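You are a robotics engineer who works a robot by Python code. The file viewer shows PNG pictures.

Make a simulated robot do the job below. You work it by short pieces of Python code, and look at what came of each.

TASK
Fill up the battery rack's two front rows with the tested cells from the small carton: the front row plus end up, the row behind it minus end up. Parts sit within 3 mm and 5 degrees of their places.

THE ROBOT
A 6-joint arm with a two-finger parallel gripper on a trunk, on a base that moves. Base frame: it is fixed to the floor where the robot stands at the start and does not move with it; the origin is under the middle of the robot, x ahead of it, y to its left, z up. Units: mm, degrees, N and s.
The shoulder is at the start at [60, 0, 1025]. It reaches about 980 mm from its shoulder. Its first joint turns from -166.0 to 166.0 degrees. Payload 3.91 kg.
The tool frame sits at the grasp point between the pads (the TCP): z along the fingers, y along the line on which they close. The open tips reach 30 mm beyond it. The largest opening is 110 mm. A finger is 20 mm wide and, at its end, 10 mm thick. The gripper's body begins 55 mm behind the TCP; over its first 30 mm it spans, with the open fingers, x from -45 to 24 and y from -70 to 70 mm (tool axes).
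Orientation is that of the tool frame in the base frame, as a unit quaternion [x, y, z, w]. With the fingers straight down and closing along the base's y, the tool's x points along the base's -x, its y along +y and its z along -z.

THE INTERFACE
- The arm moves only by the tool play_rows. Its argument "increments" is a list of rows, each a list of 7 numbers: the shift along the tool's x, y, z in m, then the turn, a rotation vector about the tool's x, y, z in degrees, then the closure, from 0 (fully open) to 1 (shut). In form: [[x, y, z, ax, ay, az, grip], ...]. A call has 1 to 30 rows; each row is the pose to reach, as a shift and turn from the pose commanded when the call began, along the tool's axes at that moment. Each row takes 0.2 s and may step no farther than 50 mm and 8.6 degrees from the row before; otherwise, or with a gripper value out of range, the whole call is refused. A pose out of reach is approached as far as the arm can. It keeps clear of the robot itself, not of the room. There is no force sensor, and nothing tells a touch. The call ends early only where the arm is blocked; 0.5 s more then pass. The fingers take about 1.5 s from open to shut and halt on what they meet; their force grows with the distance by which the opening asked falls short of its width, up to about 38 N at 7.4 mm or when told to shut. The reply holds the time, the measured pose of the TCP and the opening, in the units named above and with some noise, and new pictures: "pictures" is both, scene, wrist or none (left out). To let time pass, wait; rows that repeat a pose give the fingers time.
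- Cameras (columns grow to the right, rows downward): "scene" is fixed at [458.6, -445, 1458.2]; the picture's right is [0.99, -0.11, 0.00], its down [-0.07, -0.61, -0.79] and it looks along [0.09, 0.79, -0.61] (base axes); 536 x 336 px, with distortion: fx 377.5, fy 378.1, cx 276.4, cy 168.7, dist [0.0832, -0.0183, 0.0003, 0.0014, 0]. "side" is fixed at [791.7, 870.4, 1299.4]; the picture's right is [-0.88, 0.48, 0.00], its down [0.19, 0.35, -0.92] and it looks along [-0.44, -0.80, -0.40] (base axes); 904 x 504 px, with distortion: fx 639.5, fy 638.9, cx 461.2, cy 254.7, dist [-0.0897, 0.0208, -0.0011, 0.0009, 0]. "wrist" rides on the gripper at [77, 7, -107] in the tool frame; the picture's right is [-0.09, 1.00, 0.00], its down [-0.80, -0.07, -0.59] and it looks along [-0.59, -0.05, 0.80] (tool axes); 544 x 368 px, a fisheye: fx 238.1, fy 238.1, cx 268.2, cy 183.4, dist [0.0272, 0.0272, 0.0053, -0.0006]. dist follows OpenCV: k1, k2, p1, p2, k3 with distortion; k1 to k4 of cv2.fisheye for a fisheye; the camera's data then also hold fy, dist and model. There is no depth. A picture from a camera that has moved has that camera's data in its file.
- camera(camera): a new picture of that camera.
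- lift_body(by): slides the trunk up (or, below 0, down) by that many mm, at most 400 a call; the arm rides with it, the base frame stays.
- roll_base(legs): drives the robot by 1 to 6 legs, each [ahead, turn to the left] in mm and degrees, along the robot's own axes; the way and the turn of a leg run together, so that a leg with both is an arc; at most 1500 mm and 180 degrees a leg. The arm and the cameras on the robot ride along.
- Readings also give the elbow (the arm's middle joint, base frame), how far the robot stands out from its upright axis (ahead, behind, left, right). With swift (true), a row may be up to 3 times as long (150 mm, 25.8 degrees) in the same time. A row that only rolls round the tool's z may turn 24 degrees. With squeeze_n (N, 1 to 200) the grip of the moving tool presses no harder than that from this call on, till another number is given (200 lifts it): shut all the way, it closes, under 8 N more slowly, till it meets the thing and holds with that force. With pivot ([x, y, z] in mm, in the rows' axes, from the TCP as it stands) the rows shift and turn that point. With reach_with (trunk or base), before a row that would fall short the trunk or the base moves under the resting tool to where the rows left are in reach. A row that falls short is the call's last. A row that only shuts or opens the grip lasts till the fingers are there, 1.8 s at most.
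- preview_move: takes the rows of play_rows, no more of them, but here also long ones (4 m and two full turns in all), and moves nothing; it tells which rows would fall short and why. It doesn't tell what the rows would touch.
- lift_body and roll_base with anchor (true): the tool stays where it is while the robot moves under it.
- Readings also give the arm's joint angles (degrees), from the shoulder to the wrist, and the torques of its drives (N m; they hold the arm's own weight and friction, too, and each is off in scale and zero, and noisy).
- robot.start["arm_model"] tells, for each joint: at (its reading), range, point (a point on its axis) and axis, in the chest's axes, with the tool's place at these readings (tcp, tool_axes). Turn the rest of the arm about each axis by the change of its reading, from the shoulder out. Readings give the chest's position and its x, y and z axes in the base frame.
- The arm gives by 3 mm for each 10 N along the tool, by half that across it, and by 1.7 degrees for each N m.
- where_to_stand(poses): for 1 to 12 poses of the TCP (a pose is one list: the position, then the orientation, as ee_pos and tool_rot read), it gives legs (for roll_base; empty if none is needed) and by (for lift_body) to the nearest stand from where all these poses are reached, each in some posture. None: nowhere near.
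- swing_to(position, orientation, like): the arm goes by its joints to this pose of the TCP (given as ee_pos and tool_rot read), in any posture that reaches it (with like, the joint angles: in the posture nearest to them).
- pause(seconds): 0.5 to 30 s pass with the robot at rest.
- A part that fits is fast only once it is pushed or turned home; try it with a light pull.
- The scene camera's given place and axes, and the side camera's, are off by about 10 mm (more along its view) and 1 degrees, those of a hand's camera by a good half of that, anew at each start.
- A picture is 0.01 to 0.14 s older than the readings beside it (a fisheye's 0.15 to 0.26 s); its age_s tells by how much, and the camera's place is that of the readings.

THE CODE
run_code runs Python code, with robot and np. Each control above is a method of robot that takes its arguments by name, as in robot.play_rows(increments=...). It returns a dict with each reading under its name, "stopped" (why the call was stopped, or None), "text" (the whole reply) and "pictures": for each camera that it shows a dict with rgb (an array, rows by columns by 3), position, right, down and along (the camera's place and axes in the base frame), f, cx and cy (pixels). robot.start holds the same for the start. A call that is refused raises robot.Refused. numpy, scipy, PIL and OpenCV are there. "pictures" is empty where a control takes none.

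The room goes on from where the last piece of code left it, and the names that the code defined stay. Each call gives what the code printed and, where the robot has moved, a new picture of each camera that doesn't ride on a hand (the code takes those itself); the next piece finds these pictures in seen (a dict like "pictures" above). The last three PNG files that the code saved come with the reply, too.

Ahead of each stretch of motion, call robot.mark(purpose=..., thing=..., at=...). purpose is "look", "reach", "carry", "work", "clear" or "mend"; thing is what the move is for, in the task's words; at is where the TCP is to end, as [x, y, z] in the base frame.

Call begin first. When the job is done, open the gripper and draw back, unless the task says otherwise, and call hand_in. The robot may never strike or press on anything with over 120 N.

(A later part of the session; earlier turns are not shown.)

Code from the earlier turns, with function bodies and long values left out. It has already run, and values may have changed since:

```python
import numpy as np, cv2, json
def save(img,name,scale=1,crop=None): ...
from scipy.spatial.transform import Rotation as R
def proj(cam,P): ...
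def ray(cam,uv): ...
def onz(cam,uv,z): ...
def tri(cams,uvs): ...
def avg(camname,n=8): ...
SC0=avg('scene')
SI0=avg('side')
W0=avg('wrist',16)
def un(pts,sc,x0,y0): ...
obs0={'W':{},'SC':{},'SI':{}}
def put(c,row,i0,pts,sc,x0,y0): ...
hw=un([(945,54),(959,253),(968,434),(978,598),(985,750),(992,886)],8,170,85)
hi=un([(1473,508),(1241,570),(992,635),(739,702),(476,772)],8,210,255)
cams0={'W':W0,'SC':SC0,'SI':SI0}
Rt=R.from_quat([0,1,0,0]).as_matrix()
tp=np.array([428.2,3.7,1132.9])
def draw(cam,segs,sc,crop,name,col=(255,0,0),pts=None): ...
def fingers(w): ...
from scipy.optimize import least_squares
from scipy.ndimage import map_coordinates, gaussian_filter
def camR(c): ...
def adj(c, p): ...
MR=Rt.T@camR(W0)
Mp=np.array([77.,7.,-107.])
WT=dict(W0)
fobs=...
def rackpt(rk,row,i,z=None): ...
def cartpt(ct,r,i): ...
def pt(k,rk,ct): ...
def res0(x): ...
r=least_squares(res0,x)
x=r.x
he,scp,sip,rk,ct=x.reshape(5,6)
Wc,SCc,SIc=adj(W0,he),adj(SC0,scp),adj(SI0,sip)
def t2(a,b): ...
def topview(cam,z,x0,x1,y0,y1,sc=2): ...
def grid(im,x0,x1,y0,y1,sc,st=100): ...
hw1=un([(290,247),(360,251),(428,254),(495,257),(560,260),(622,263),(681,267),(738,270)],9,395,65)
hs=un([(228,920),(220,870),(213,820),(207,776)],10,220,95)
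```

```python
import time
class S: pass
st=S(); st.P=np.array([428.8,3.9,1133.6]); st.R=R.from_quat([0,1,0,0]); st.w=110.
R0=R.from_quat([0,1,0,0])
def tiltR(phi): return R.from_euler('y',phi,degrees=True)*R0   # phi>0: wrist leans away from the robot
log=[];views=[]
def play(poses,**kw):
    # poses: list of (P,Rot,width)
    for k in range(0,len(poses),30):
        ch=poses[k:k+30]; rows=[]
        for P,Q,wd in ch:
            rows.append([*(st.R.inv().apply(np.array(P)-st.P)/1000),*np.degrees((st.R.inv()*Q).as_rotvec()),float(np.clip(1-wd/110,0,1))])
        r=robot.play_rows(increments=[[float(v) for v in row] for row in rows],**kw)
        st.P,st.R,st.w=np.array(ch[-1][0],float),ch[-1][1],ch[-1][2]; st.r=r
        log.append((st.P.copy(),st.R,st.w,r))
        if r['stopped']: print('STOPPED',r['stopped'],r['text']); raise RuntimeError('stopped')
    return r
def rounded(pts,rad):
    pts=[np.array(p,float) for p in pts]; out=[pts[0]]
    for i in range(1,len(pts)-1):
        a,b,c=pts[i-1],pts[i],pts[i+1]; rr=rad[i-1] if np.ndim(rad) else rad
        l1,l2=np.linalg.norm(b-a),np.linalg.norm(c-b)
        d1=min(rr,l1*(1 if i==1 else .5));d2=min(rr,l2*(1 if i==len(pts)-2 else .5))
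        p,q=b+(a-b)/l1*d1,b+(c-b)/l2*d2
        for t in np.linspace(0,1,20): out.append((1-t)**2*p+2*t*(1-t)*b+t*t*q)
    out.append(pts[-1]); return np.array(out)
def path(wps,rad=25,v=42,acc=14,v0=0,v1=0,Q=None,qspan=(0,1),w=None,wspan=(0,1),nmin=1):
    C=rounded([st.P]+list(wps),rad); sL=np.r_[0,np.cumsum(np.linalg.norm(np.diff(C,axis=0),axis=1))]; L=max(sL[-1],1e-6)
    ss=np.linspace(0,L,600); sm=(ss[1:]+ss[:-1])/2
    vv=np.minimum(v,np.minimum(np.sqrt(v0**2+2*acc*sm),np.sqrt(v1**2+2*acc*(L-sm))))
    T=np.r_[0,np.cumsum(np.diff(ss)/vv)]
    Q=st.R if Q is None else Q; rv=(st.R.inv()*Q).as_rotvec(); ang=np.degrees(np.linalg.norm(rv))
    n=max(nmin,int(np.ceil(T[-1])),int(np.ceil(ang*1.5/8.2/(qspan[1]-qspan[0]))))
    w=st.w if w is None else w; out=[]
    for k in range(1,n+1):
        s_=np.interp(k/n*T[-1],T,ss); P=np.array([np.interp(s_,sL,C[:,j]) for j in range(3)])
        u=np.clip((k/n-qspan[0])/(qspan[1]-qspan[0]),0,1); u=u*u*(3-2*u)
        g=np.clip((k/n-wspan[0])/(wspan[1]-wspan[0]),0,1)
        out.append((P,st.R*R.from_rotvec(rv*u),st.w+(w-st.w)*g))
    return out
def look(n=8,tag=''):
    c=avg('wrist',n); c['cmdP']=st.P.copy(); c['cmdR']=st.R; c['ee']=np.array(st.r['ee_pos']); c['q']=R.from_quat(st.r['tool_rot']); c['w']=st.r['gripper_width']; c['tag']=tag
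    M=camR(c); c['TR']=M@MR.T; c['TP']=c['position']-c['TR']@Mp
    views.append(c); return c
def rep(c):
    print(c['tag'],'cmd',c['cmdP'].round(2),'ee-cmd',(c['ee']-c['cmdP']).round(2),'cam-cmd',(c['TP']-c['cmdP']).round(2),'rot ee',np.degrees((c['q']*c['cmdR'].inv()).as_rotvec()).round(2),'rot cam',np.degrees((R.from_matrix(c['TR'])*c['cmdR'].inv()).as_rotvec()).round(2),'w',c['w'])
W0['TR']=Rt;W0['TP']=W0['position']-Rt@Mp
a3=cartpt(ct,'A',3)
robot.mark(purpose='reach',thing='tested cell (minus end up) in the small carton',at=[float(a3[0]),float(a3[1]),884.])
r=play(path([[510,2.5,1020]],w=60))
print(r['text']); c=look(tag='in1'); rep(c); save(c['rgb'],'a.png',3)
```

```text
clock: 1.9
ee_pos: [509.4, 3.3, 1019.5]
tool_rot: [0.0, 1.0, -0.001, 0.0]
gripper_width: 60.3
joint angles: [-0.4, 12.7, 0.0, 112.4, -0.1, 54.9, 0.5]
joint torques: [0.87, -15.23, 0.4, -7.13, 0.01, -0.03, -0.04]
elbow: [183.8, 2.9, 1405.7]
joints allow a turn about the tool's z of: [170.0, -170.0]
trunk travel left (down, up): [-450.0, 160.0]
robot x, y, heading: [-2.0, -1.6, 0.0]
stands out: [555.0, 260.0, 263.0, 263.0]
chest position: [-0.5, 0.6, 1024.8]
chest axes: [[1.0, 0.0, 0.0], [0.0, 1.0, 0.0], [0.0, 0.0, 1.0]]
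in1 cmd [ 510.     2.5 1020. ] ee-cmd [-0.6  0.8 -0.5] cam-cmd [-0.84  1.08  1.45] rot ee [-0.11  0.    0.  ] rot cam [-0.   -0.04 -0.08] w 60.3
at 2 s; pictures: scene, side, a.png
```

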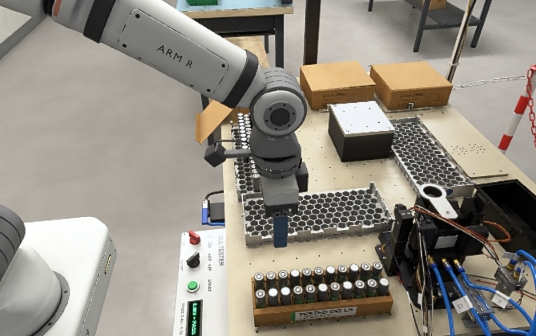

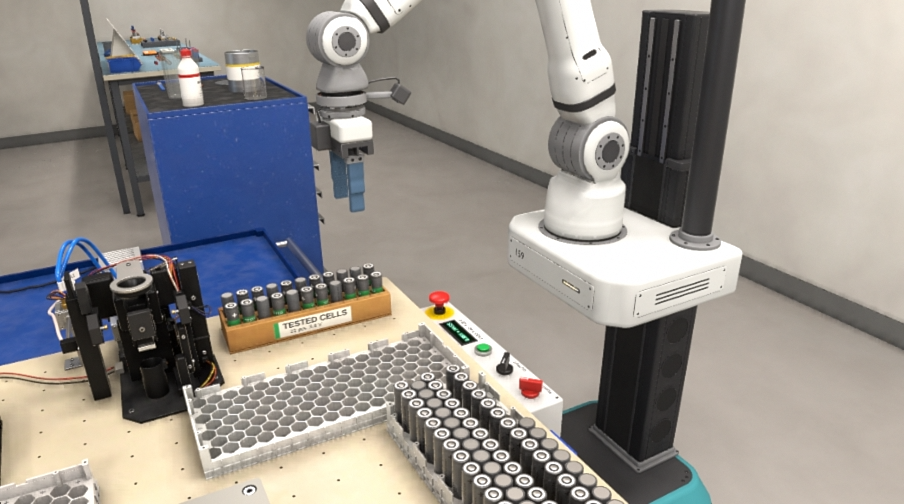

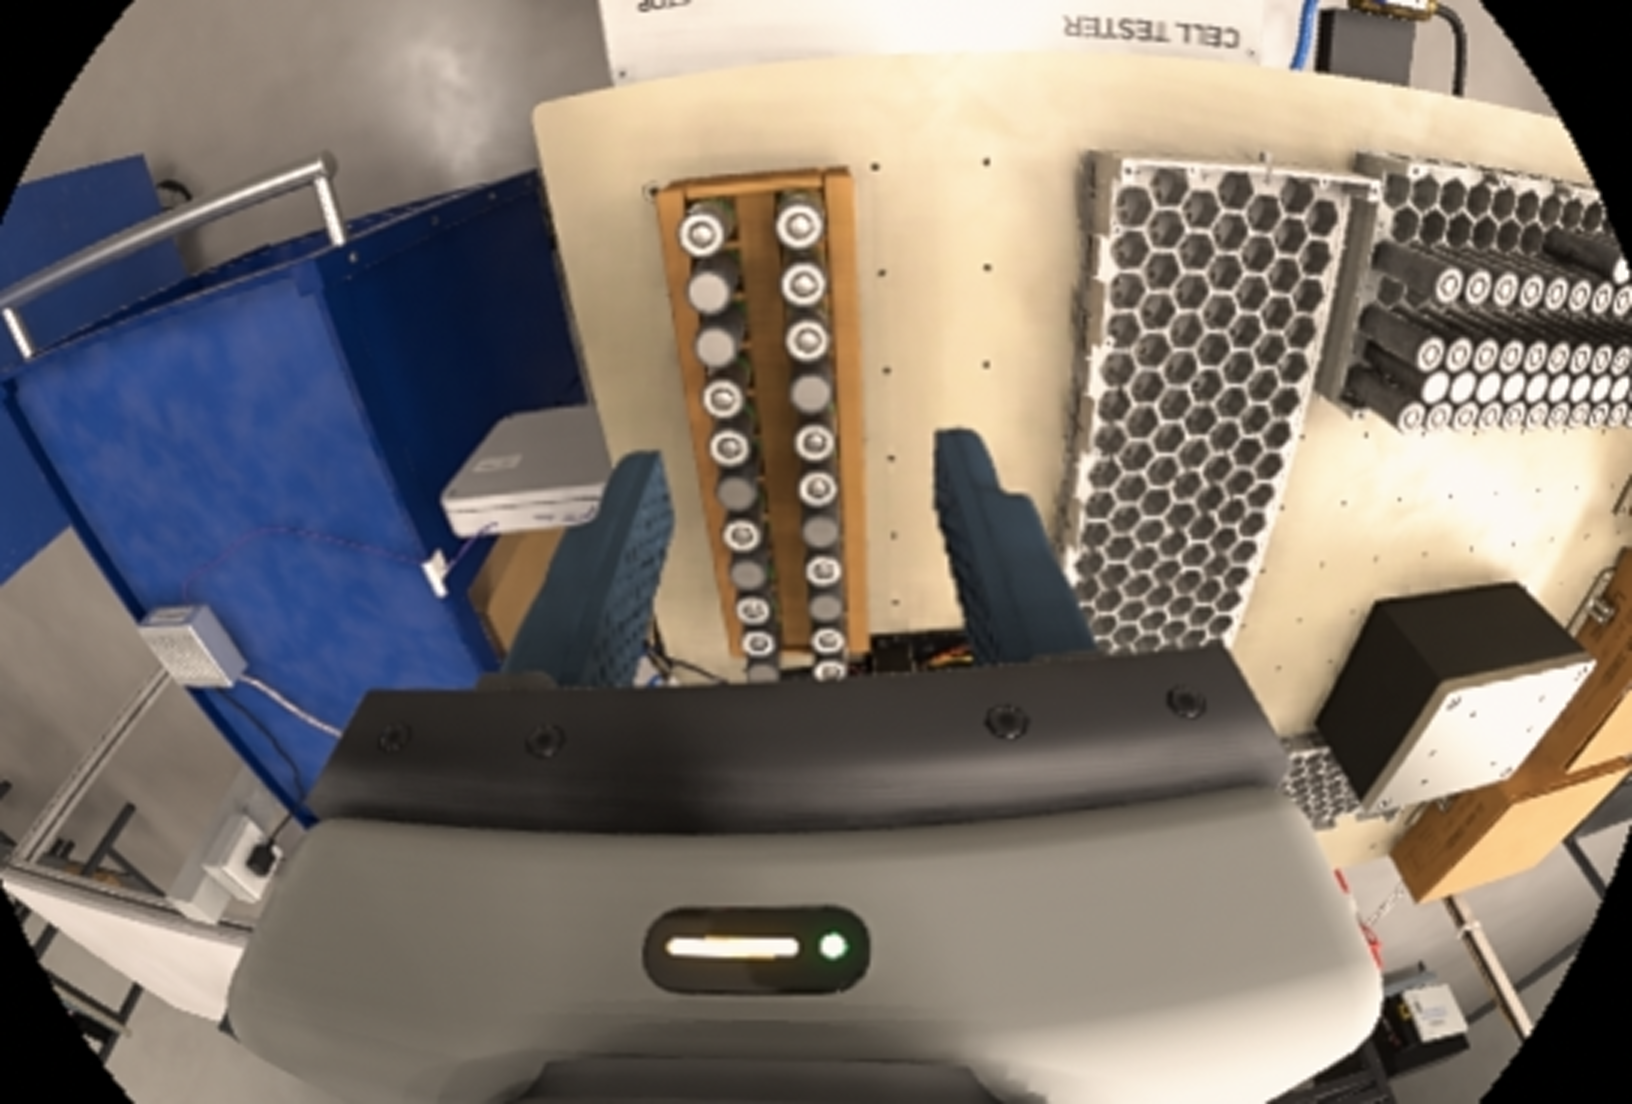

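```python
r=play(path([[544.5,2,960],[544.5,2,920]],w=26,wspan=(0,0.8)))
c=look(tag='in2'); rep(c); save(c['rgb'],'a.png',5,(130,20,420,240))
def gray(c,sig=0):
    g=c['rgb'].astype(float).mean(2); return gaussian_filter(g,sig) if sig else g
def disc(cam,g,P,r0=8.2,span=1.8,n=48,its=3,E1=np.array([1.,0,0]),E2=np.array([0,1.,0]),sgn=-1,mask=None):
    P=np.array(P,float); th=np.linspace(0,2*np.pi,n,endpoint=False); D=np.outer(np.cos(th),E1)+np.outer(np.sin(th),E2)
    for it in range(its):
        rr=np.arange(r0-span,r0+span+1e-6,0.1)
        Q=P+D[:,None,:]*rr[None,:,None]
        uv=proj(cam,Q.reshape(-1,3))
        if uv[:,0].min()<1 or uv[:,1].min()<1 or uv[:,0].max()>g.shape[1]-2 or uv[:,1].max()>g.shape[0]-2: return None
        I=map_coordinates(g,[uv[:,1],uv[:,0]],order=3,prefilter=False).reshape(n,-1)
        G=sgn*np.gradient(I,axis=1)*10
        k=G.argmax(1); gm=G.max(1); ok=(k>0)&(k<len(rr)-1)&(gm>0.25*np.median(gm))&(gm>4)
        if mask is not None: ok&=~mask(uv.reshape(n,-1,2)[np.arange(n),k])
        if ok.sum()<n*0.55: return None
        kk=np.clip(k,1,len(rr)-2);a,b,c_=G[np.arange(n),kk-1],G[np.arange(n),kk],G[np.arange(n),kk+1]
        re=rr[kk]+0.1*0.5*(a-c_)/np.minimum(a-2*b+c_,-1e-9)
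        A=np.c_[np.cos(th),np.sin(th),np.ones(n)]; wt=ok*1.0
        for j in range(5):
            sol=np.linalg.lstsq(A*wt[:,None],re*wt,rcond=None)[0]; e=re-A@sol; wt=ok/np.sqrt(1+(e/0.2)**2)
        P=P+sol[0]*E1+sol[1]*E2
        if it>=1: span=min(span,1.2); r0=0.5*(r0+sol[2])
    return P,sol[2],np.median(np.abs(e[ok]))*1.48,ok.mean()
from scipy.ndimage import spline_filter
def prep(c):
    if 'g' not in c: c['g']=spline_filter(gray(c,0.5),order=3)
    return c['g']
for c in views:
    cc=adj(c,he); g=prep(c)
    for k in [('A',i) for i in range(8)]+[('B',i) for i in range(8)]:
        P=pt(k,rk,ct); d=disc(cc,g,P,span=2.5,its=4)
        print(c['tag'],k,None if d is None else ((d[0]-P)[:2].round(2),np.round(d[1:],2)))
```

```text
in2 cmd [544.5   2.  920. ] ee-cmd [ 0.6 -0.7  0.3] cam-cmd [0.37 0.98 1.54] rot ee [0.   0.23 0.  ] rot cam [ 0.07  0.12 -0.11] w 26.6
in1 ('A', 0) (array([-0.  ,  1.03]), array([7.93, 0.11, 1.  ]))
in1 ('A', 1) (array([-0.13,  1.02]), array([7.96, 0.14, 1.  ]))
in1 ('A', 2) (array([0.12, 0.77]), array([7.87, 0.11, 1.  ]))
in1 ('A', 3) (array([0.52, 0.93]), array([7.77, 0.19, 1.  ]))
in1 ('A', 4) (array([0.39, 0.95]), array([8.02, 0.17, 1.  ]))
in1 ('A', 5) (array([0.59, 0.8 ]), array([8.18, 0.22, 1.  ]))
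in1 ('A', 6) (array([0.94, 0.57]), array([8.  , 0.26, 1.  ]))
in1 ('A', 7) (array([0.93, 0.69]), array([8.18, 0.24, 1.  ]))
in1 ('B', 0) (array([0.  , 1.01]), array([7.86, 0.11, 1.  ]))
in1 ('B', 1) (array([0.13, 0.87]), array([7.57, 0.15, 1.  ]))
in1 ('B', 2) (array([0.28, 0.87]), array([7.59, 0.29, 1.  ]))
in1 ('B', 3) (array([0.12, 0.9 ]), array([7.97, 0.24, 1.  ]))
in1 ('B', 4) (array([0.42, 0.74]), array([8.04, 0.13, 1.  ]))
in1 ('B', 5) (array([0.56, 1.41]), array([8.19, 0.41, 0.96]))
in1 ('B', 6) (array([0.72, 0.62]), array([8.08, 0.14, 1.  ]))
in1 ('B', 7) (array([1.12, 0.89]), array([7.86, 0.41, 1.  ]))
in2 ('A', 0) (array([-1.03,  1.75]), array([7.84, 0.09, 1.  ]))
in2 ('A', 1) (array([-0.89,  1.63]), array([7.88, 0.08, 1.  ]))
in2 ('A', 2) (array([-0.68,  1.55]), array([7.84, 0.1 , 1.  ]))
in2 ('A', 3) (array([-0.28,  1.55]), array([7.41, 0.14, 1.  ]))
in2 ('A', 4) (array([-0.05,  1.48]), array([7.77, 0.12, 1.  ]))
in2 ('A', 5) (array([0.3 , 1.41]), array([7.82, 0.15, 1.  ]))
in2 ('A', 6) (array([0.84, 1.49]), array([8.24, 0.56, 0.94]))
in2 ('A', 7) (array([0.36, 1.42]), array([7.73, 0.2 , 0.77]))
in2 ('B', 0) (array([-1.11,  1.34]), array([7.7 , 0.06, 1.  ]))
in2 ('B', 1) (array([-0.85,  1.26]), array([7.35, 0.07, 1.  ]))
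in2 ('B', 2) (array([-0.53,  1.19]), array([7.38, 0.11, 1.  ]))
in2 ('B', 3) (array([-0.49,  1.07]), array([7.71, 0.08, 1.  ]))
in2 ('B', 4) None
in2 ('B', 5) None
in2 ('B', 6) None
in2 ('B', 7) None
at 4 s; pictures: scene, side, a.png
```

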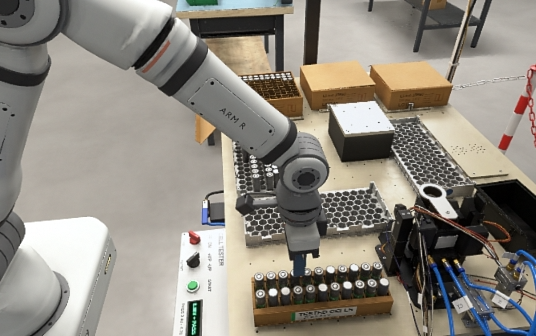

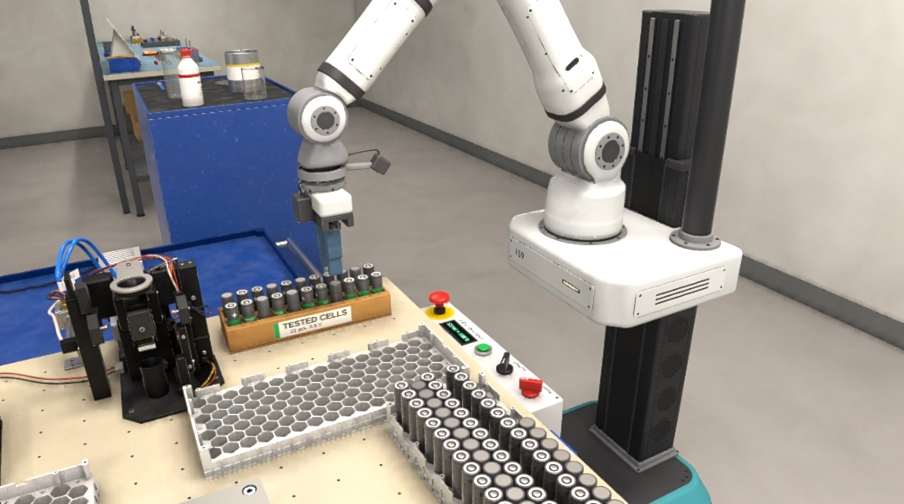

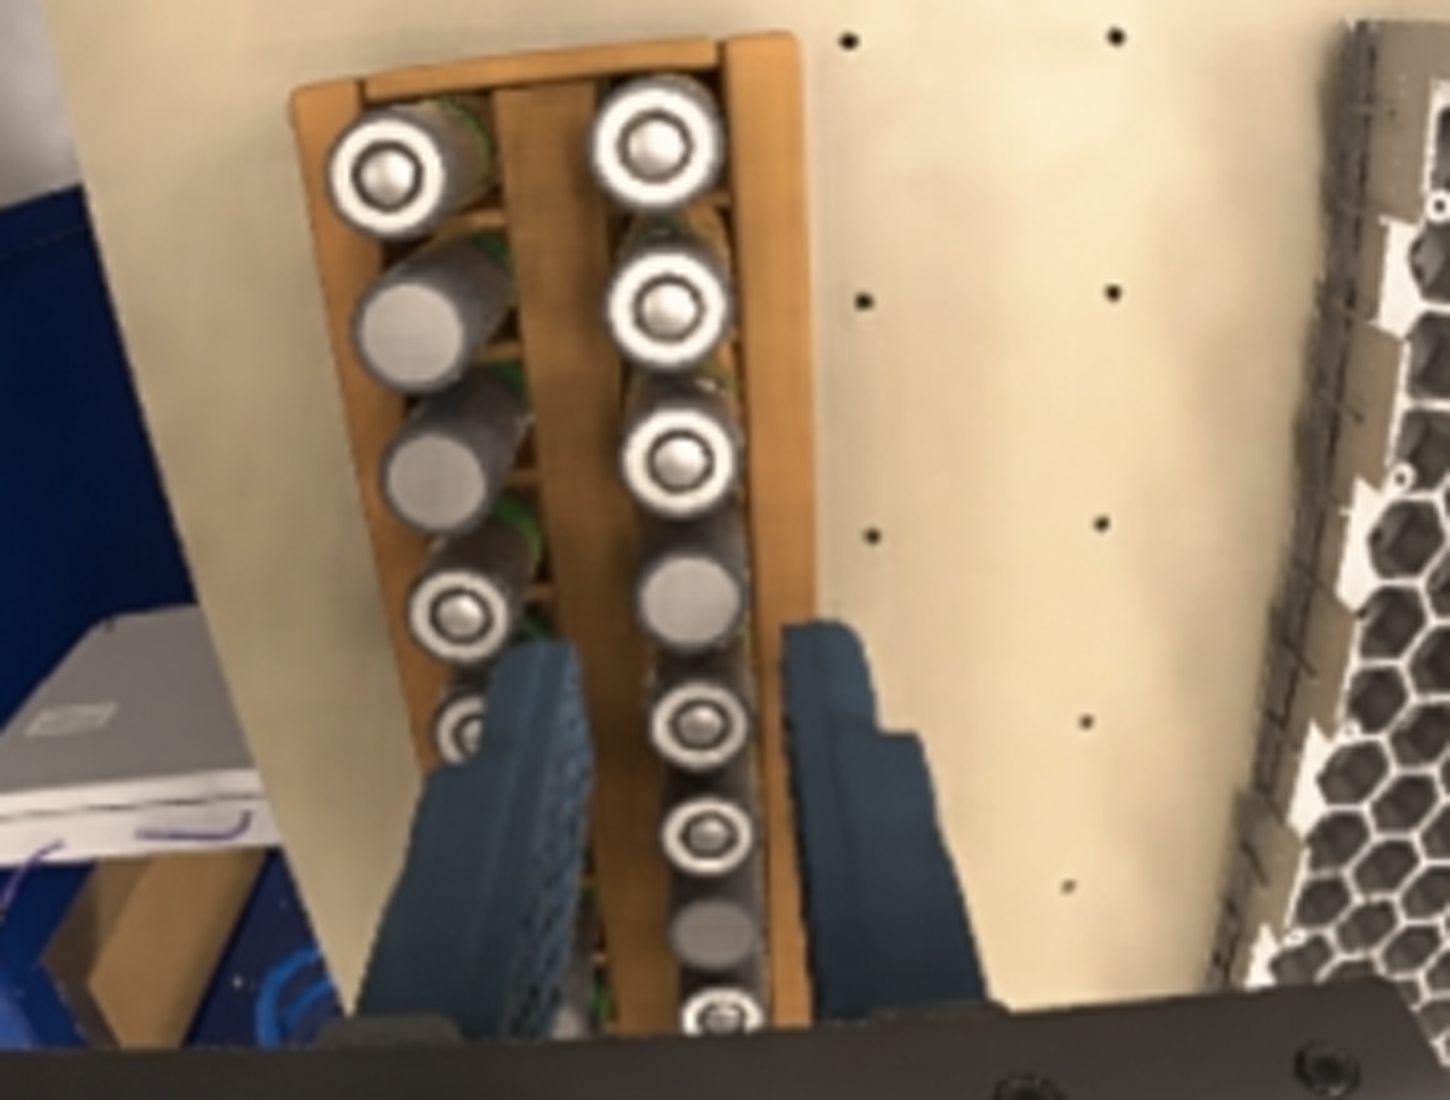

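```python
W0['cmdP']=np.array([428.8,3.9,1133.6]);W0['cmdR']=R0;W0['w']=110.;W0['tag']='start'
if views[0] is not W0: views.insert(0,W0)
pol={('A',i):c for i,c in enumerate('+++-++-+-++')}; pol.update({('B',i):c for i,c in enumerate('+--++-+-++-')})
incart=set(pol)
rack={('R',2,i):'-' for i in range(6,16)}; rack.update({('R',3,i):'+' for i in range(16)}); rack[('R',4,15)]='-'
rack.update({('R',5,i):'+' for i in range(16)});rack.update({('R',6,i):'-' for i in range(16)});rack.update({('R',7,i):'+' for i in range(15)})
pol.update(rack)
def wcam(P,Q,he,dv=np.zeros(6)):
    t=adj(WT,he); Rm=(R.from_rotvec(np.radians(dv[3:]))*Q).as_matrix(); c=dict(t)
    c['position']=P+dv[:3]+Rm@t['position']
    for k in ('right','down','along'): c[k]=Rm@t[k]
    return c
def handmask(w,he,held=None):
    t=adj(WT,he); m=np.zeros((368,544),np.uint8)
    for sg in (-1,1):
        for z0,z1,th in ((5,30,10.5),(-55,8,17)):
            pts=[(x,sg*(w/2+y),z) for x in (-10,10) for y in (0,th) for z in np.linspace(z0,z1,4)]
            cv2.fillConvexPoly(m,cv2.convexHull(proj(t,pts).round().astype(np.int32)),1)
    if held is not None: cv2.fillConvexPoly(m,cv2.convexHull(proj(t,held).round().astype(np.int32)),1)
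    cv2.fillPoly(m,[np.array([(0,300),(118,230),(410,213),(470,290),(470,368),(0,368)])],1)
    yy,xx=np.mgrid[:368,:544]; m[np.hypot(xx-268,yy-183)>285]=1
    return cv2.dilate(m,np.ones((5,5),np.uint8))
def holept(tb,i,j):
    x0,y0,yaw,z,p=tb[:5]; c,s_=np.cos(np.radians(yaw)),np.sin(np.radians(yaw))
    return np.array([x0+p*(c*i-s_*j),y0+p*(s_*i+c*j),z])
def dot(c,uv,rad=3):
    g=gray(c); u=np.array(uv,float)
    for it in range(4):
        x,y=int(round(u[0])),int(round(u[1]))
        if x<8 or y<8 or x>g.shape[1]-9 or y>g.shape[0]-9: return None
        p=g[y-5:y+6,x-5:x+6]; yy,xx=np.mgrid[-5:6,-5:6]; rr=np.hypot(xx+x-u[0],yy+y-u[1])
        ring=p[(rr>rad+.3)&(rr<rad+2)]; bg=np.median(ring)
        wt=np.clip(bg-p-4,0,None)*(rr<=rad)
        if wt.sum()<15: return None
        u=np.array([x+(wt*xx).sum()/wt.sum(),y+(wt*yy).sum()/wt.sum()])
    if ring.std()>6 or bg<110: return None
    return u
M=dict(he=he.copy(),sc=scp.copy(),si=sip.copy(),rk=rk.copy(),ct=ct.copy(),tb=np.array([463.6,36.8,0.8,795,50.2,0]))
cdev={}
def mpt(k,M):
    if k[0]=='H': return holept(M['tb'],k[1],k[2])
    P=pt(k,M['rk'],M['ct'])
    if pol.get(k)=='-': P=P+[0,0,M['tb'][5]]
    return P
HOLES=[('H',i,j) for i in range(6) for j in (0,1)]+[('H',i,j) for i in range(3,6) for j in range(6,12)]
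def detect(c,cam,mask=None,keys=None,span=2.0,maxd=3.5):
    g=prep(c); out={}
    mk=None if mask is None else (lambda uv: mask[np.clip(uv[:,1].round().astype(int),0,mask.shape[0]-1),np.clip(uv[:,0].round().astype(int),0,mask.shape[1]-1)]>0)
    for k in keys:
        P=mpt(k,M); uv=proj(cam,P)[0]
        if (P-cam['position'])@cam['along']<10 or not(3<uv[0]<g.shape[1]-3 and 3<uv[1]<g.shape[0]-3): continue
        if mk is not None and mk(uv[None])[0]: continue
        if k[0]=='H':
            u=dot(c,uv)
            if u is not None and np.linalg.norm(u-uv)<3.5: out[k]=(u,0.2)
            continue
        dv=P-cam['position']; dist=np.linalg.norm(dv); pxmm=cam['f']/dist; co=-dv[2]/dist
        if pxmm*co*8<2.2: continue
        d=disc(cam,g,P,r0=7.8 if pol[k]=='+' else 7.5,span=span,its=4,mask=mk)
        if d is None or d[3]<0.85 or d[2]*pxmm>0.3 or np.linalg.norm(d[0]-P)>maxd: continue
        out[k]=(proj(cam,d[0])[0],np.hypot(0.12,0.08*pxmm))
    return out
for c in views:
    c['dv']=np.zeros(6); cam=wcam(c['cmdP'],c['cmdR'],M['he'])
    c['obs']=detect(c,cam,handmask(c['w'],M['he']),list(incart)+list(rack)+HOLES,span=2.5); print(c['tag'],len(c['obs']))
SC0['obs']=detect(SC0,adj(SC0,M['sc']),None,list(obs0['SC'])+[h for h in HOLES if h[2]>0]); SI0['obs']=detect(SI0,adj(SI0,M['si']),None,list(obs0['SI'])+HOLES)
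print(len(SC0['obs']),len(SI0['obs']))
c=views[2];draw(c,[],10,(195,130,325,230),'a.png');draw(views[1],[],10,(185,130,355,230),'b.png')
draw(views[1],[],3,(0,0,544,368),'c.png',pts=[o[0] for o in views[1]['obs'].values()]);
```

```text
start 50
in1 54
in2 22
27 57
at 4 s; pictures: a.png, b.png, c.png
```

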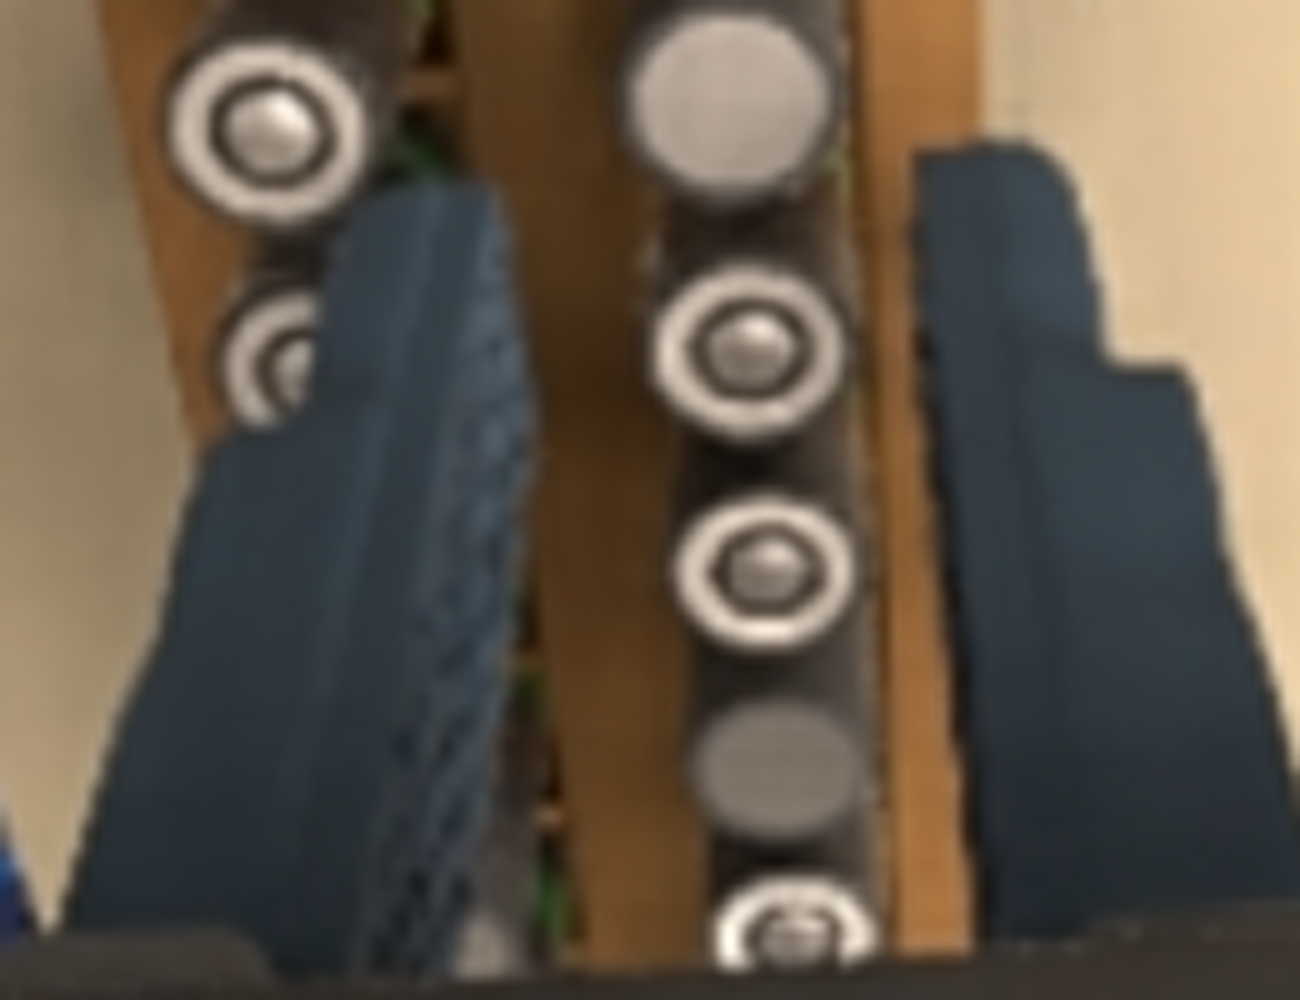

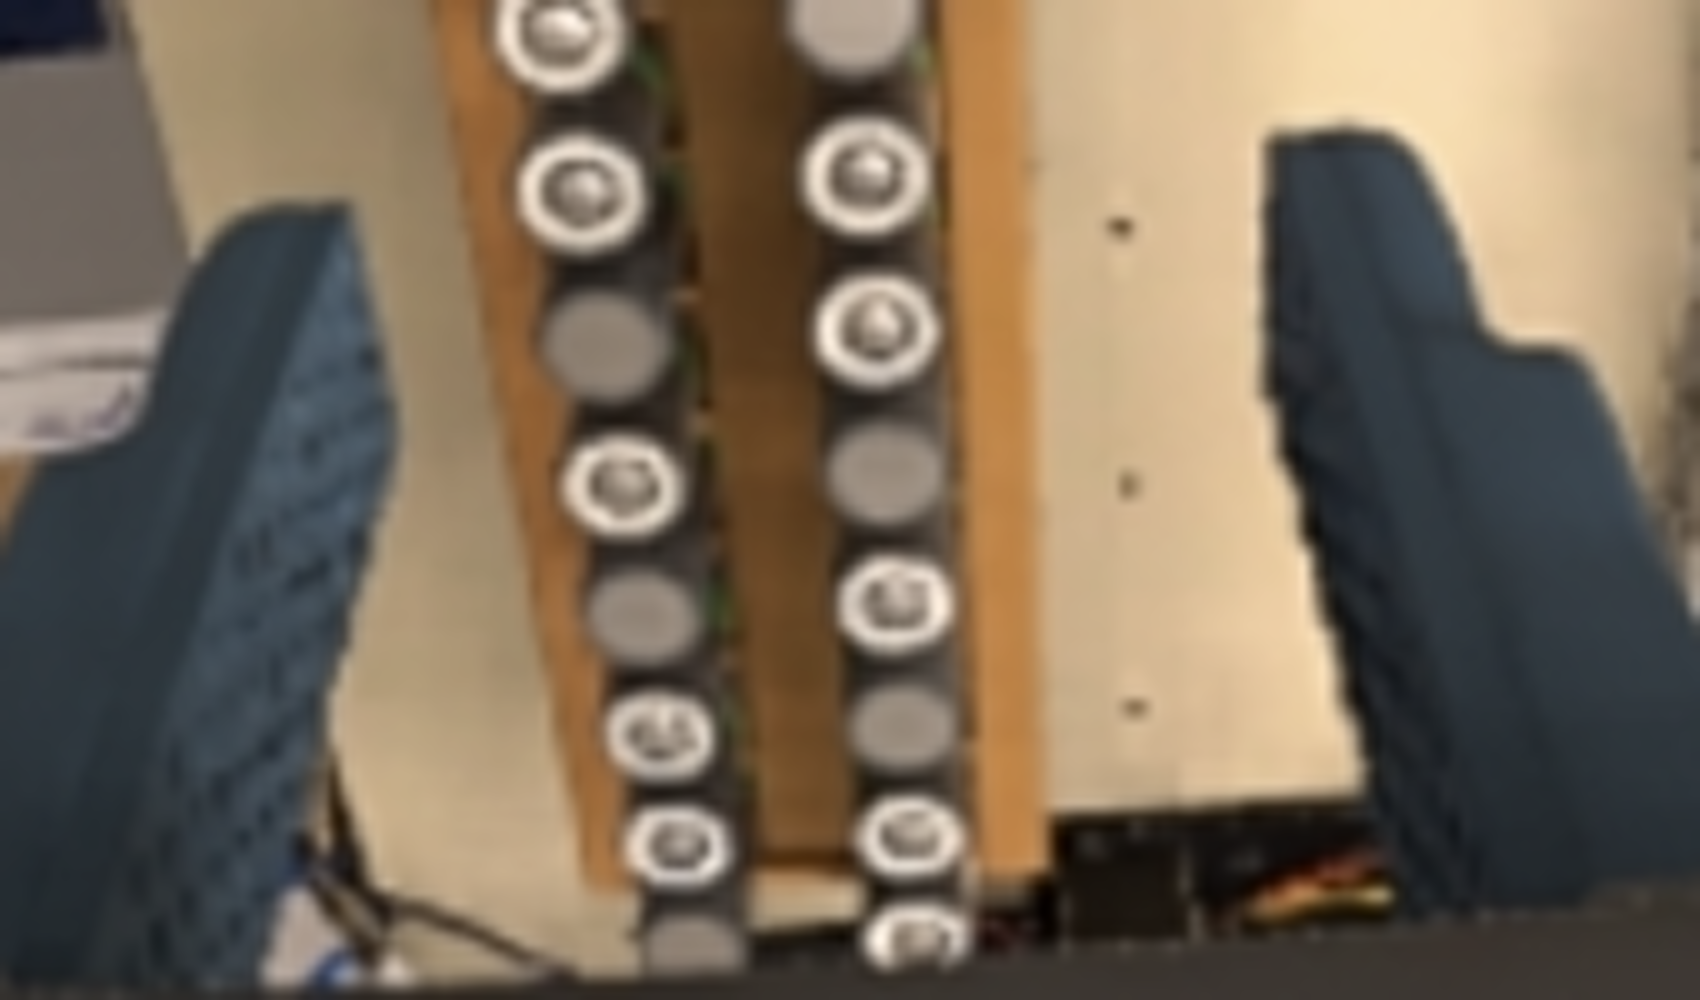

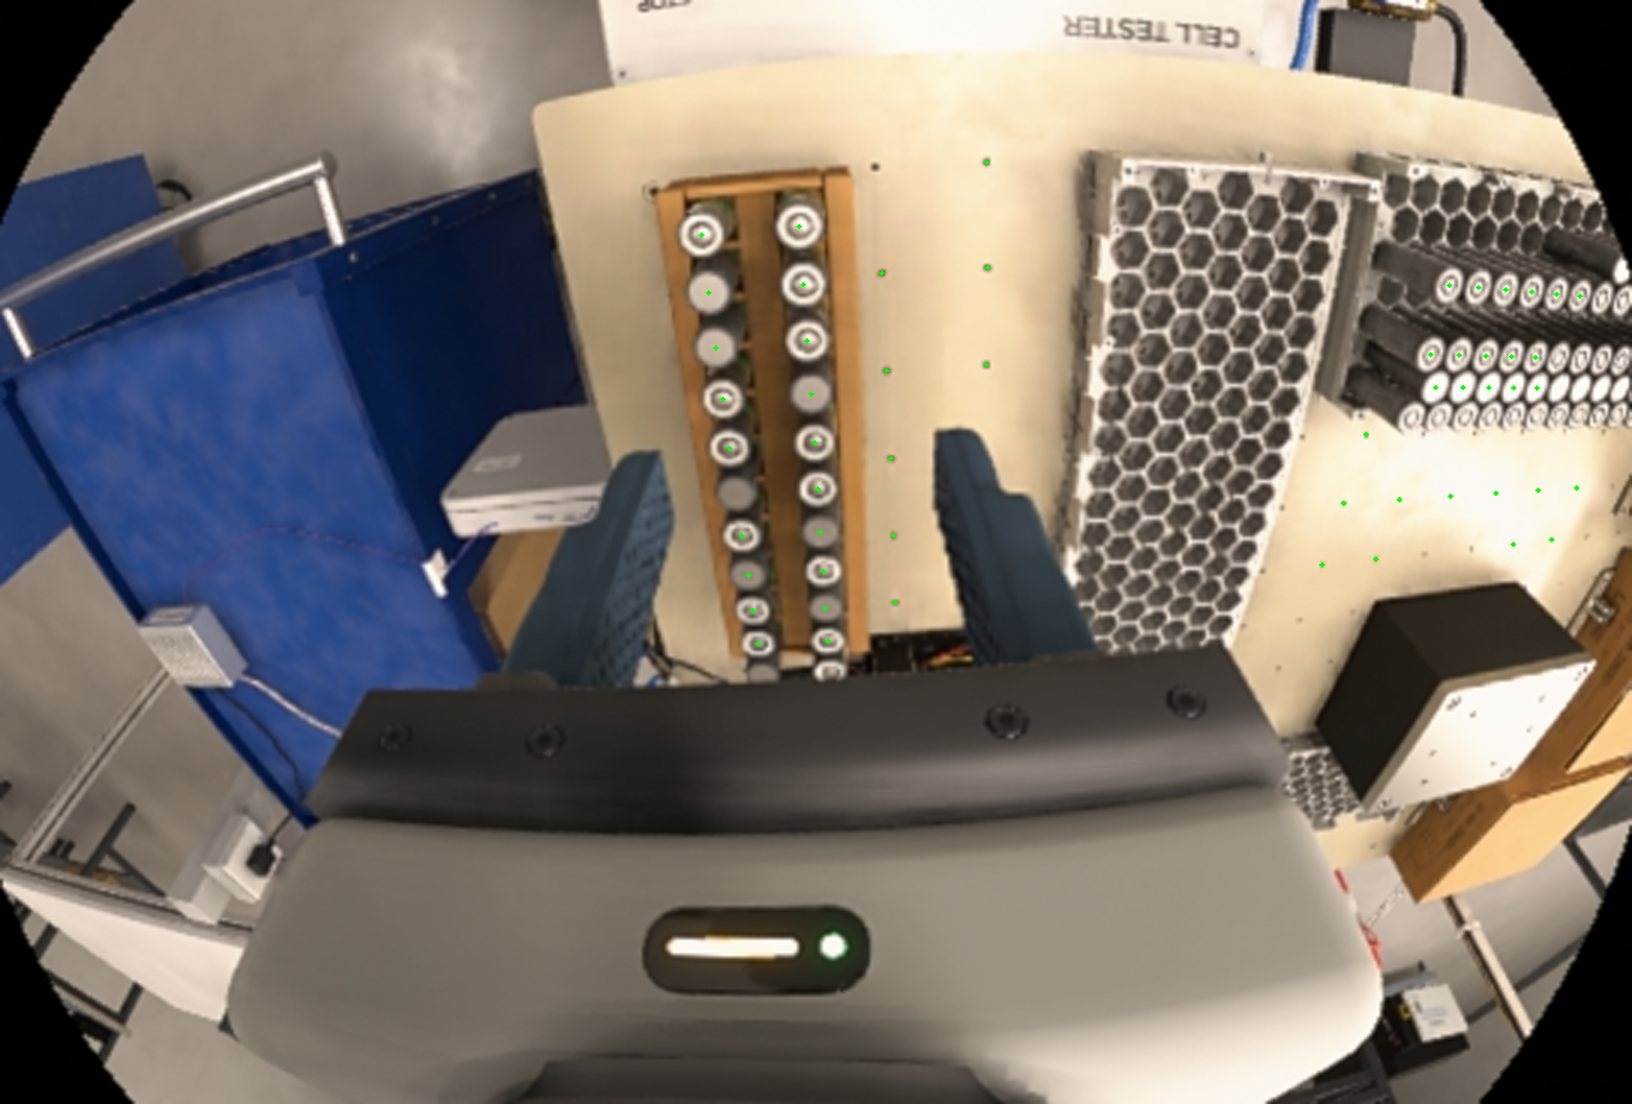

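```python
FO=[(110,-1,1,un([(862,186)],10,100,135)[0]),(110,-1,-1,un([(930,415)],10,100,135)[0]),(110,1,1,un([(228,172)],10,325,125)[0]),(110,1,-1,un([(210,408)],10,325,125)[0])]
for wd,x0,pts in ((60.2,185,[(350,203),(398,430),(1268,133),(1262,375)]),(26.2,195,[(495,183),(538,415),(915,152),(918,385)])):
    for (sy,sx),p in zip(((-1,1),(-1,-1),(1,1),(1,-1)),un(pts,10,x0,130)): FO.append((wd,sy,sx,p))
M['fg']=np.array([9.5,0,0,0,0,0.])
KEYS=['he','sc','si','rk','ct','tb','fg']
TOOLPTS=[]   # (tool point, uv, sigma)
def BA(vs,sp=0.35,sr=0.07,verbose=True):
    def unpack(x):
        m={k:x[6*i:6*i+6] for i,k in enumerate(KEYS)}; return m,x[6*len(KEYS):].reshape(-1,6)
    allk=sorted({k for c in vs+[SC0,SI0] for k in c['obs']},key=str); idx={k:i for i,k in enumerate(allk)}
    for c in vs+[SC0,SI0]:
        c['_i']=[idx[k] for k in c['obs']]; c['_uv']=np.array([o[0] for o in c['obs'].values()]); c['_s']=np.array([o[1] for o in c['obs'].values()])[:,None]
    def f(x):
        m,dv=unpack(x); PP=np.array([mpt(k,m) for k in allk]); out=[]
        for c,d in zip(vs,dv):
            out.append(((proj(wcam(c['cmdP'],c['cmdR'],m['he'],d),PP[c['_i']])-c['_uv'])/c['_s']).ravel())
        for c,n in ((SC0,'sc'),(SI0,'si')): out.append(((proj(adj(c,m[n]),PP[c['_i']])-c['_uv'])/c['_s']).ravel())
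        e=np.concatenate(out); e=np.sign(e)*np.sqrt(2*4*(np.sqrt(1+e*e/4)-1))
        t=adj(WT,m['he']); fg=m['fg']
        fe=(proj(t,[(sx*fg[0],sy*(wd+fg[1])/2,30) for wd,sy,sx,p in FO])-[o[3] for o in FO])/np.array([[0.3,0.4 if o[2]>0 else 1.0] for o in FO])
        te=[((proj(t,p)[0]-uv)/sg).ravel() for p,uv,sg in TOOLPTS]
        return np.concatenate([e,fe.ravel(),*te,(dv/np.array([sp]*3+[sr]*3)).ravel(),m['he']/[3,3,3,.4,.4,.4],m['sc']/[6,6,10,.7,.7,.7],m['si']/[6,6,10,.7,.7,.7],(fg-[9.5,0,0,0,0,0])/[.5,.6,1,1,1,1],[m['tb'][5]/1.0,(m['tb'][4]-50)/0.1]])
    x=np.concatenate([M[k] for k in KEYS]+[c['dv'] for c in vs])
    r=least_squares(f,x,x_scale='jac'); m,dv=unpack(r.x)
    for k in KEYS: M[k]=m[k].copy()
    cov=np.linalg.inv(r.jac.T@r.jac); sd=np.sqrt(np.diag(cov))
    for c,d in zip(vs,dv): c['dv']=d.copy()
    if verbose:
        for i,k in enumerate(KEYS): print(k,M[k],'+-',sd[6*i:6*i+6].round(2))
        for c in vs:
            e=proj(wcam(c['cmdP'],c['cmdR'],M['he'],c['dv']),[mpt(k,M) for k in c['obs']])-c['_uv']
            print(c['tag'],c['dv'].round(2),'rms',np.sqrt((e**2).mean()).round(3),len(e))
        for c,n in ((SC0,'sc'),(SI0,'si')): print(n,np.sqrt(((proj(adj(c,M[n]),[mpt(k,M) for k in c['obs']])-c['_uv'])**2).mean()).round(3))
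        t=adj(WT,M['he']); print('cam in tool',t['position']); print((proj(t,[(sx*M['fg'][0],sy*(wd+M['fg'][1])/2,30) for wd,sy,sx,p in FO])-[o[3] for o in FO]).round(1).T)
BA(views)
SIn=avg('side',8); SCn=avg('scene',8)
def fsegs(P,Q,w): return [Q.apply(np.array(sg,float))+P for sg in fingers(w)]
def circ(P,r,E1=np.array([1.,0,0]),E2=np.array([0,1.,0])): 
    th=np.linspace(0,2*np.pi,33); return P+r*(np.outer(np.cos(th),E1)+np.outer(np.sin(th),E2))
draw(adj(SIn,M['si']),fsegs(st.P,st.R,26)+[circ(mpt(k,M),9.1) for k in incart],14,(290,215,370,305),'a.png');
draw(adj(SCn,M['sc']),fsegs(st.P,st.R,26)+[circ(mpt(k,M),9.1) for k in incart],14,(265,235,335,305),'b.png');
draw(adj(SI0,M['si']),fsegs(W0['cmdP'],R0,110),12,(355,50,440,140),'c.png');
```

```text
he [ 1.96  -0.956 -4.826  0.449 -0.223 -0.41 ] +- [0.23 0.25 0.53 0.07 0.08 0.1 ]
sc [ 0.742 -6.535 15.413 -0.524  0.287  0.935] +- [1.31 0.9  1.16 0.05 0.11 0.1 ]
si [-1.343  1.841 -0.345 -0.009 -0.039  0.04 ] +- [2.03 0.91 1.6  0.04 0.12 0.07]
rk [458.916 296.561   1.367 866.631  19.809  17.128] +- [0.75 0.53 0.13 0.68 0.03 0.03]
ct [475.368   3.344  -0.879 865.332  22.452  35.715] +- [0.38 0.24 0.12 0.67 0.04 0.08]
tb [462.131  36.925   0.857 797.771  50.019   0.134] +- [0.42 0.27 0.12 0.74 0.08 0.05]
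fg [ 9.357  1.028  0.    -0.    -0.    -0.   ] +- [0.16 0.24 1.   1.   1.   1.  ]
start [ 0.34  0.06 -0.01  0.06 -0.03 -0.01] rms 0.116 50
in1 [-0.82  0.29  0.09 -0.02 -0.01  0.01] rms 0.099 54
in2 [ 0.47 -0.38 -0.08 -0.05  0.05  0.02] rms 0.108 22
sc 0.115
si 0.104
cam in tool [  80.453    9.271 -110.312]
[[-0.2 -0.4  0.2 -0.3  0.1  0.3 -0.1  0.2  0.4 -0.2 -0.5  0.4]
 [-0.1 -0.8 -0.2 -0.1 -0.1  0.3  0.4  0.1 -0.2  0.2 -0.   0.6]]
at 4 s; pictures: a.png, b.png, c.png
```

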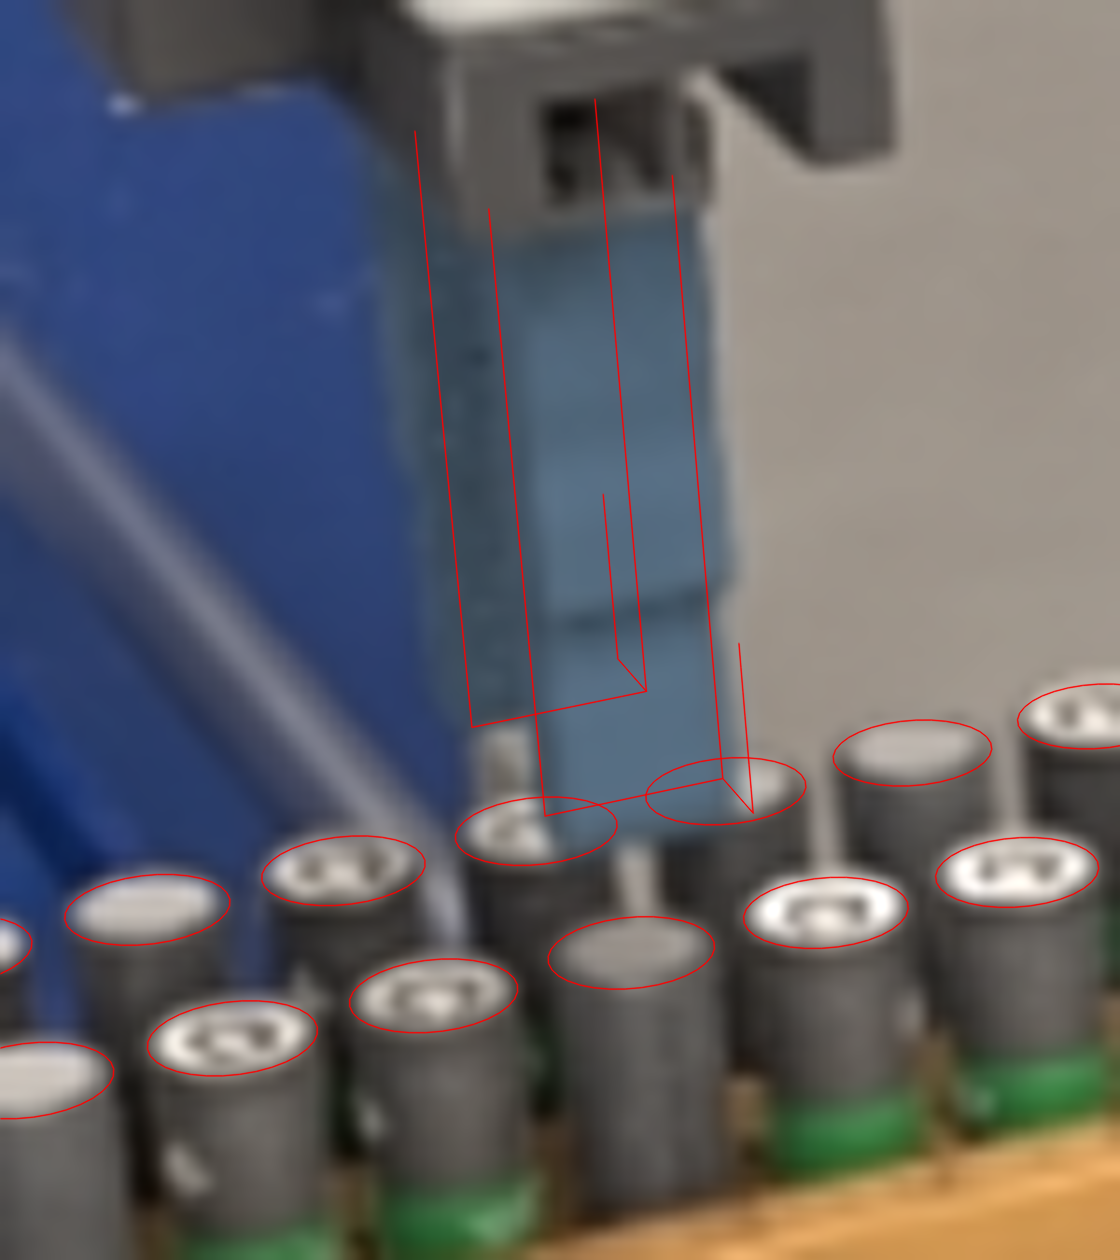

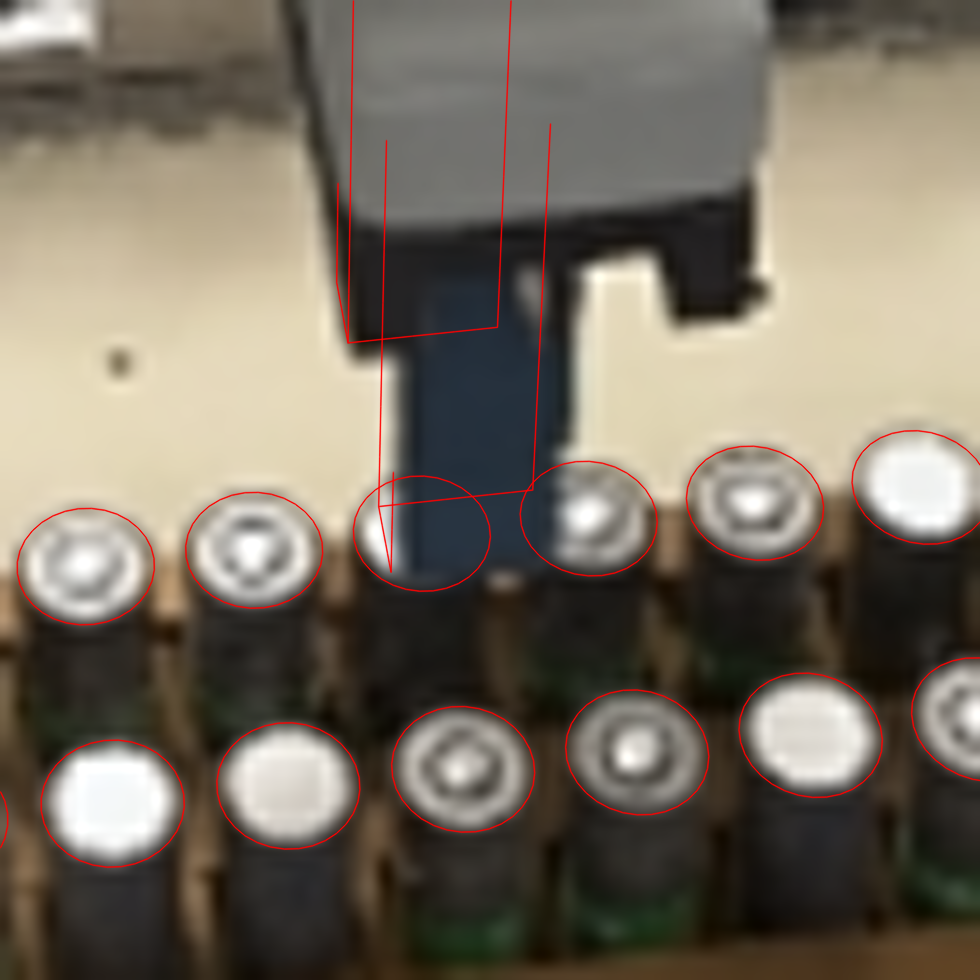

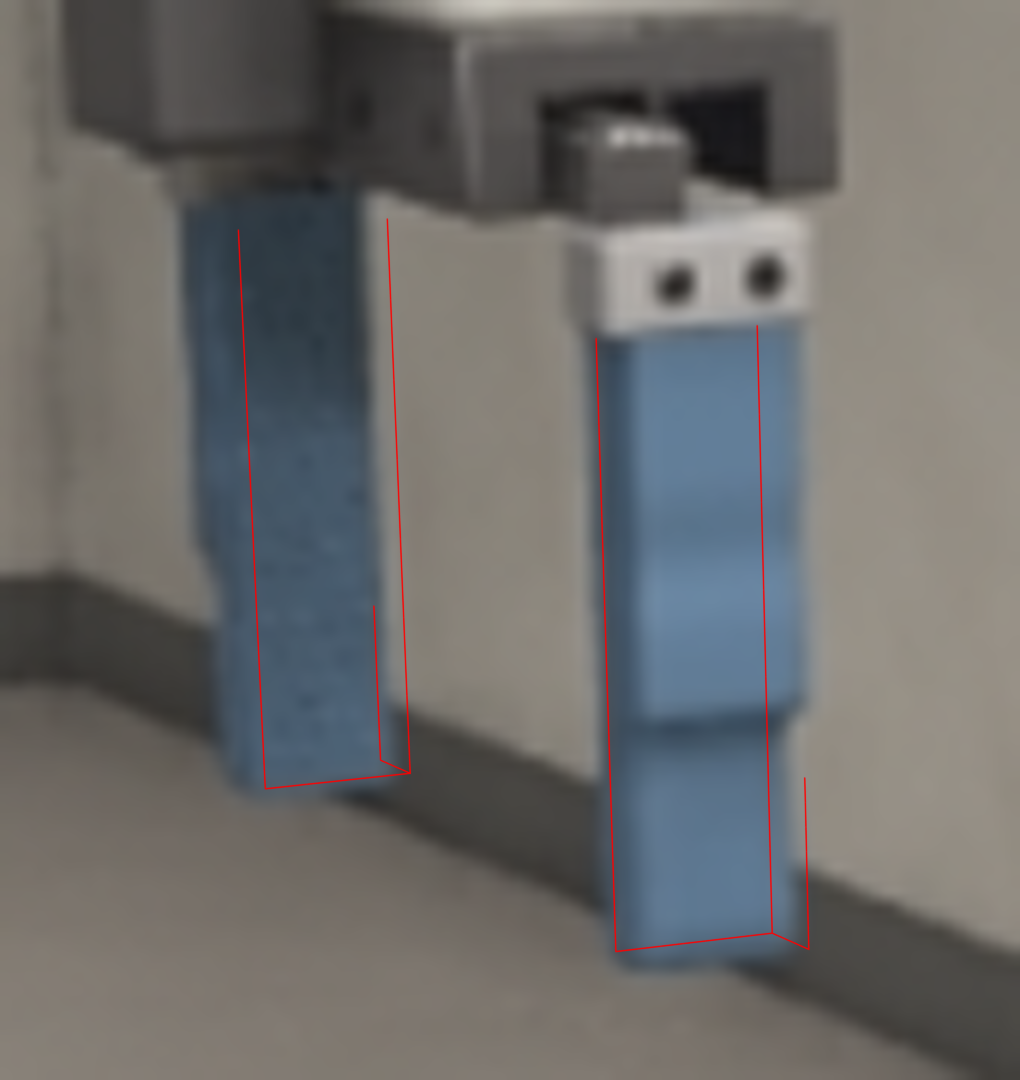

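```python
c=avg('wrist',16); d=c['rgb'].astype(float)-views[2]['rgb']; print(np.abs(d).mean(),np.abs(d).max(),c['position'],views[2]['position'])
cam=wcam(st.P,st.R,M['he'],views[2]['dv'])
o=detect(c,cam,handmask(26,M['he']),list(incart)+HOLES); print(np.mean([o[k][0]-views[2]['obs'][k][0] for k in o if k in views[2]['obs']],0))
cc=dict(cam);cc['rgb']=c['rgb']
P2=st.P+views[2]['dv'][:3]
draw(cc,fsegs(P2,st.R,27.2)+[circ(mpt(k,M),9.1) for k in incart],10,(195,110,325,230),'a.png');
save(SIn['rgb'],'b.png',14,(290,180,370,290)); save(SCn['rgb'],'c.png',14,(265,215,335,295))
```

```text
0.7784926470588235 5.0 [ 468.1   10.  1028.7] [ 468.1   10.  1028.7]
[-0.003 -0.001]
at 4 s; pictures: a.png, b.png, c.png
```

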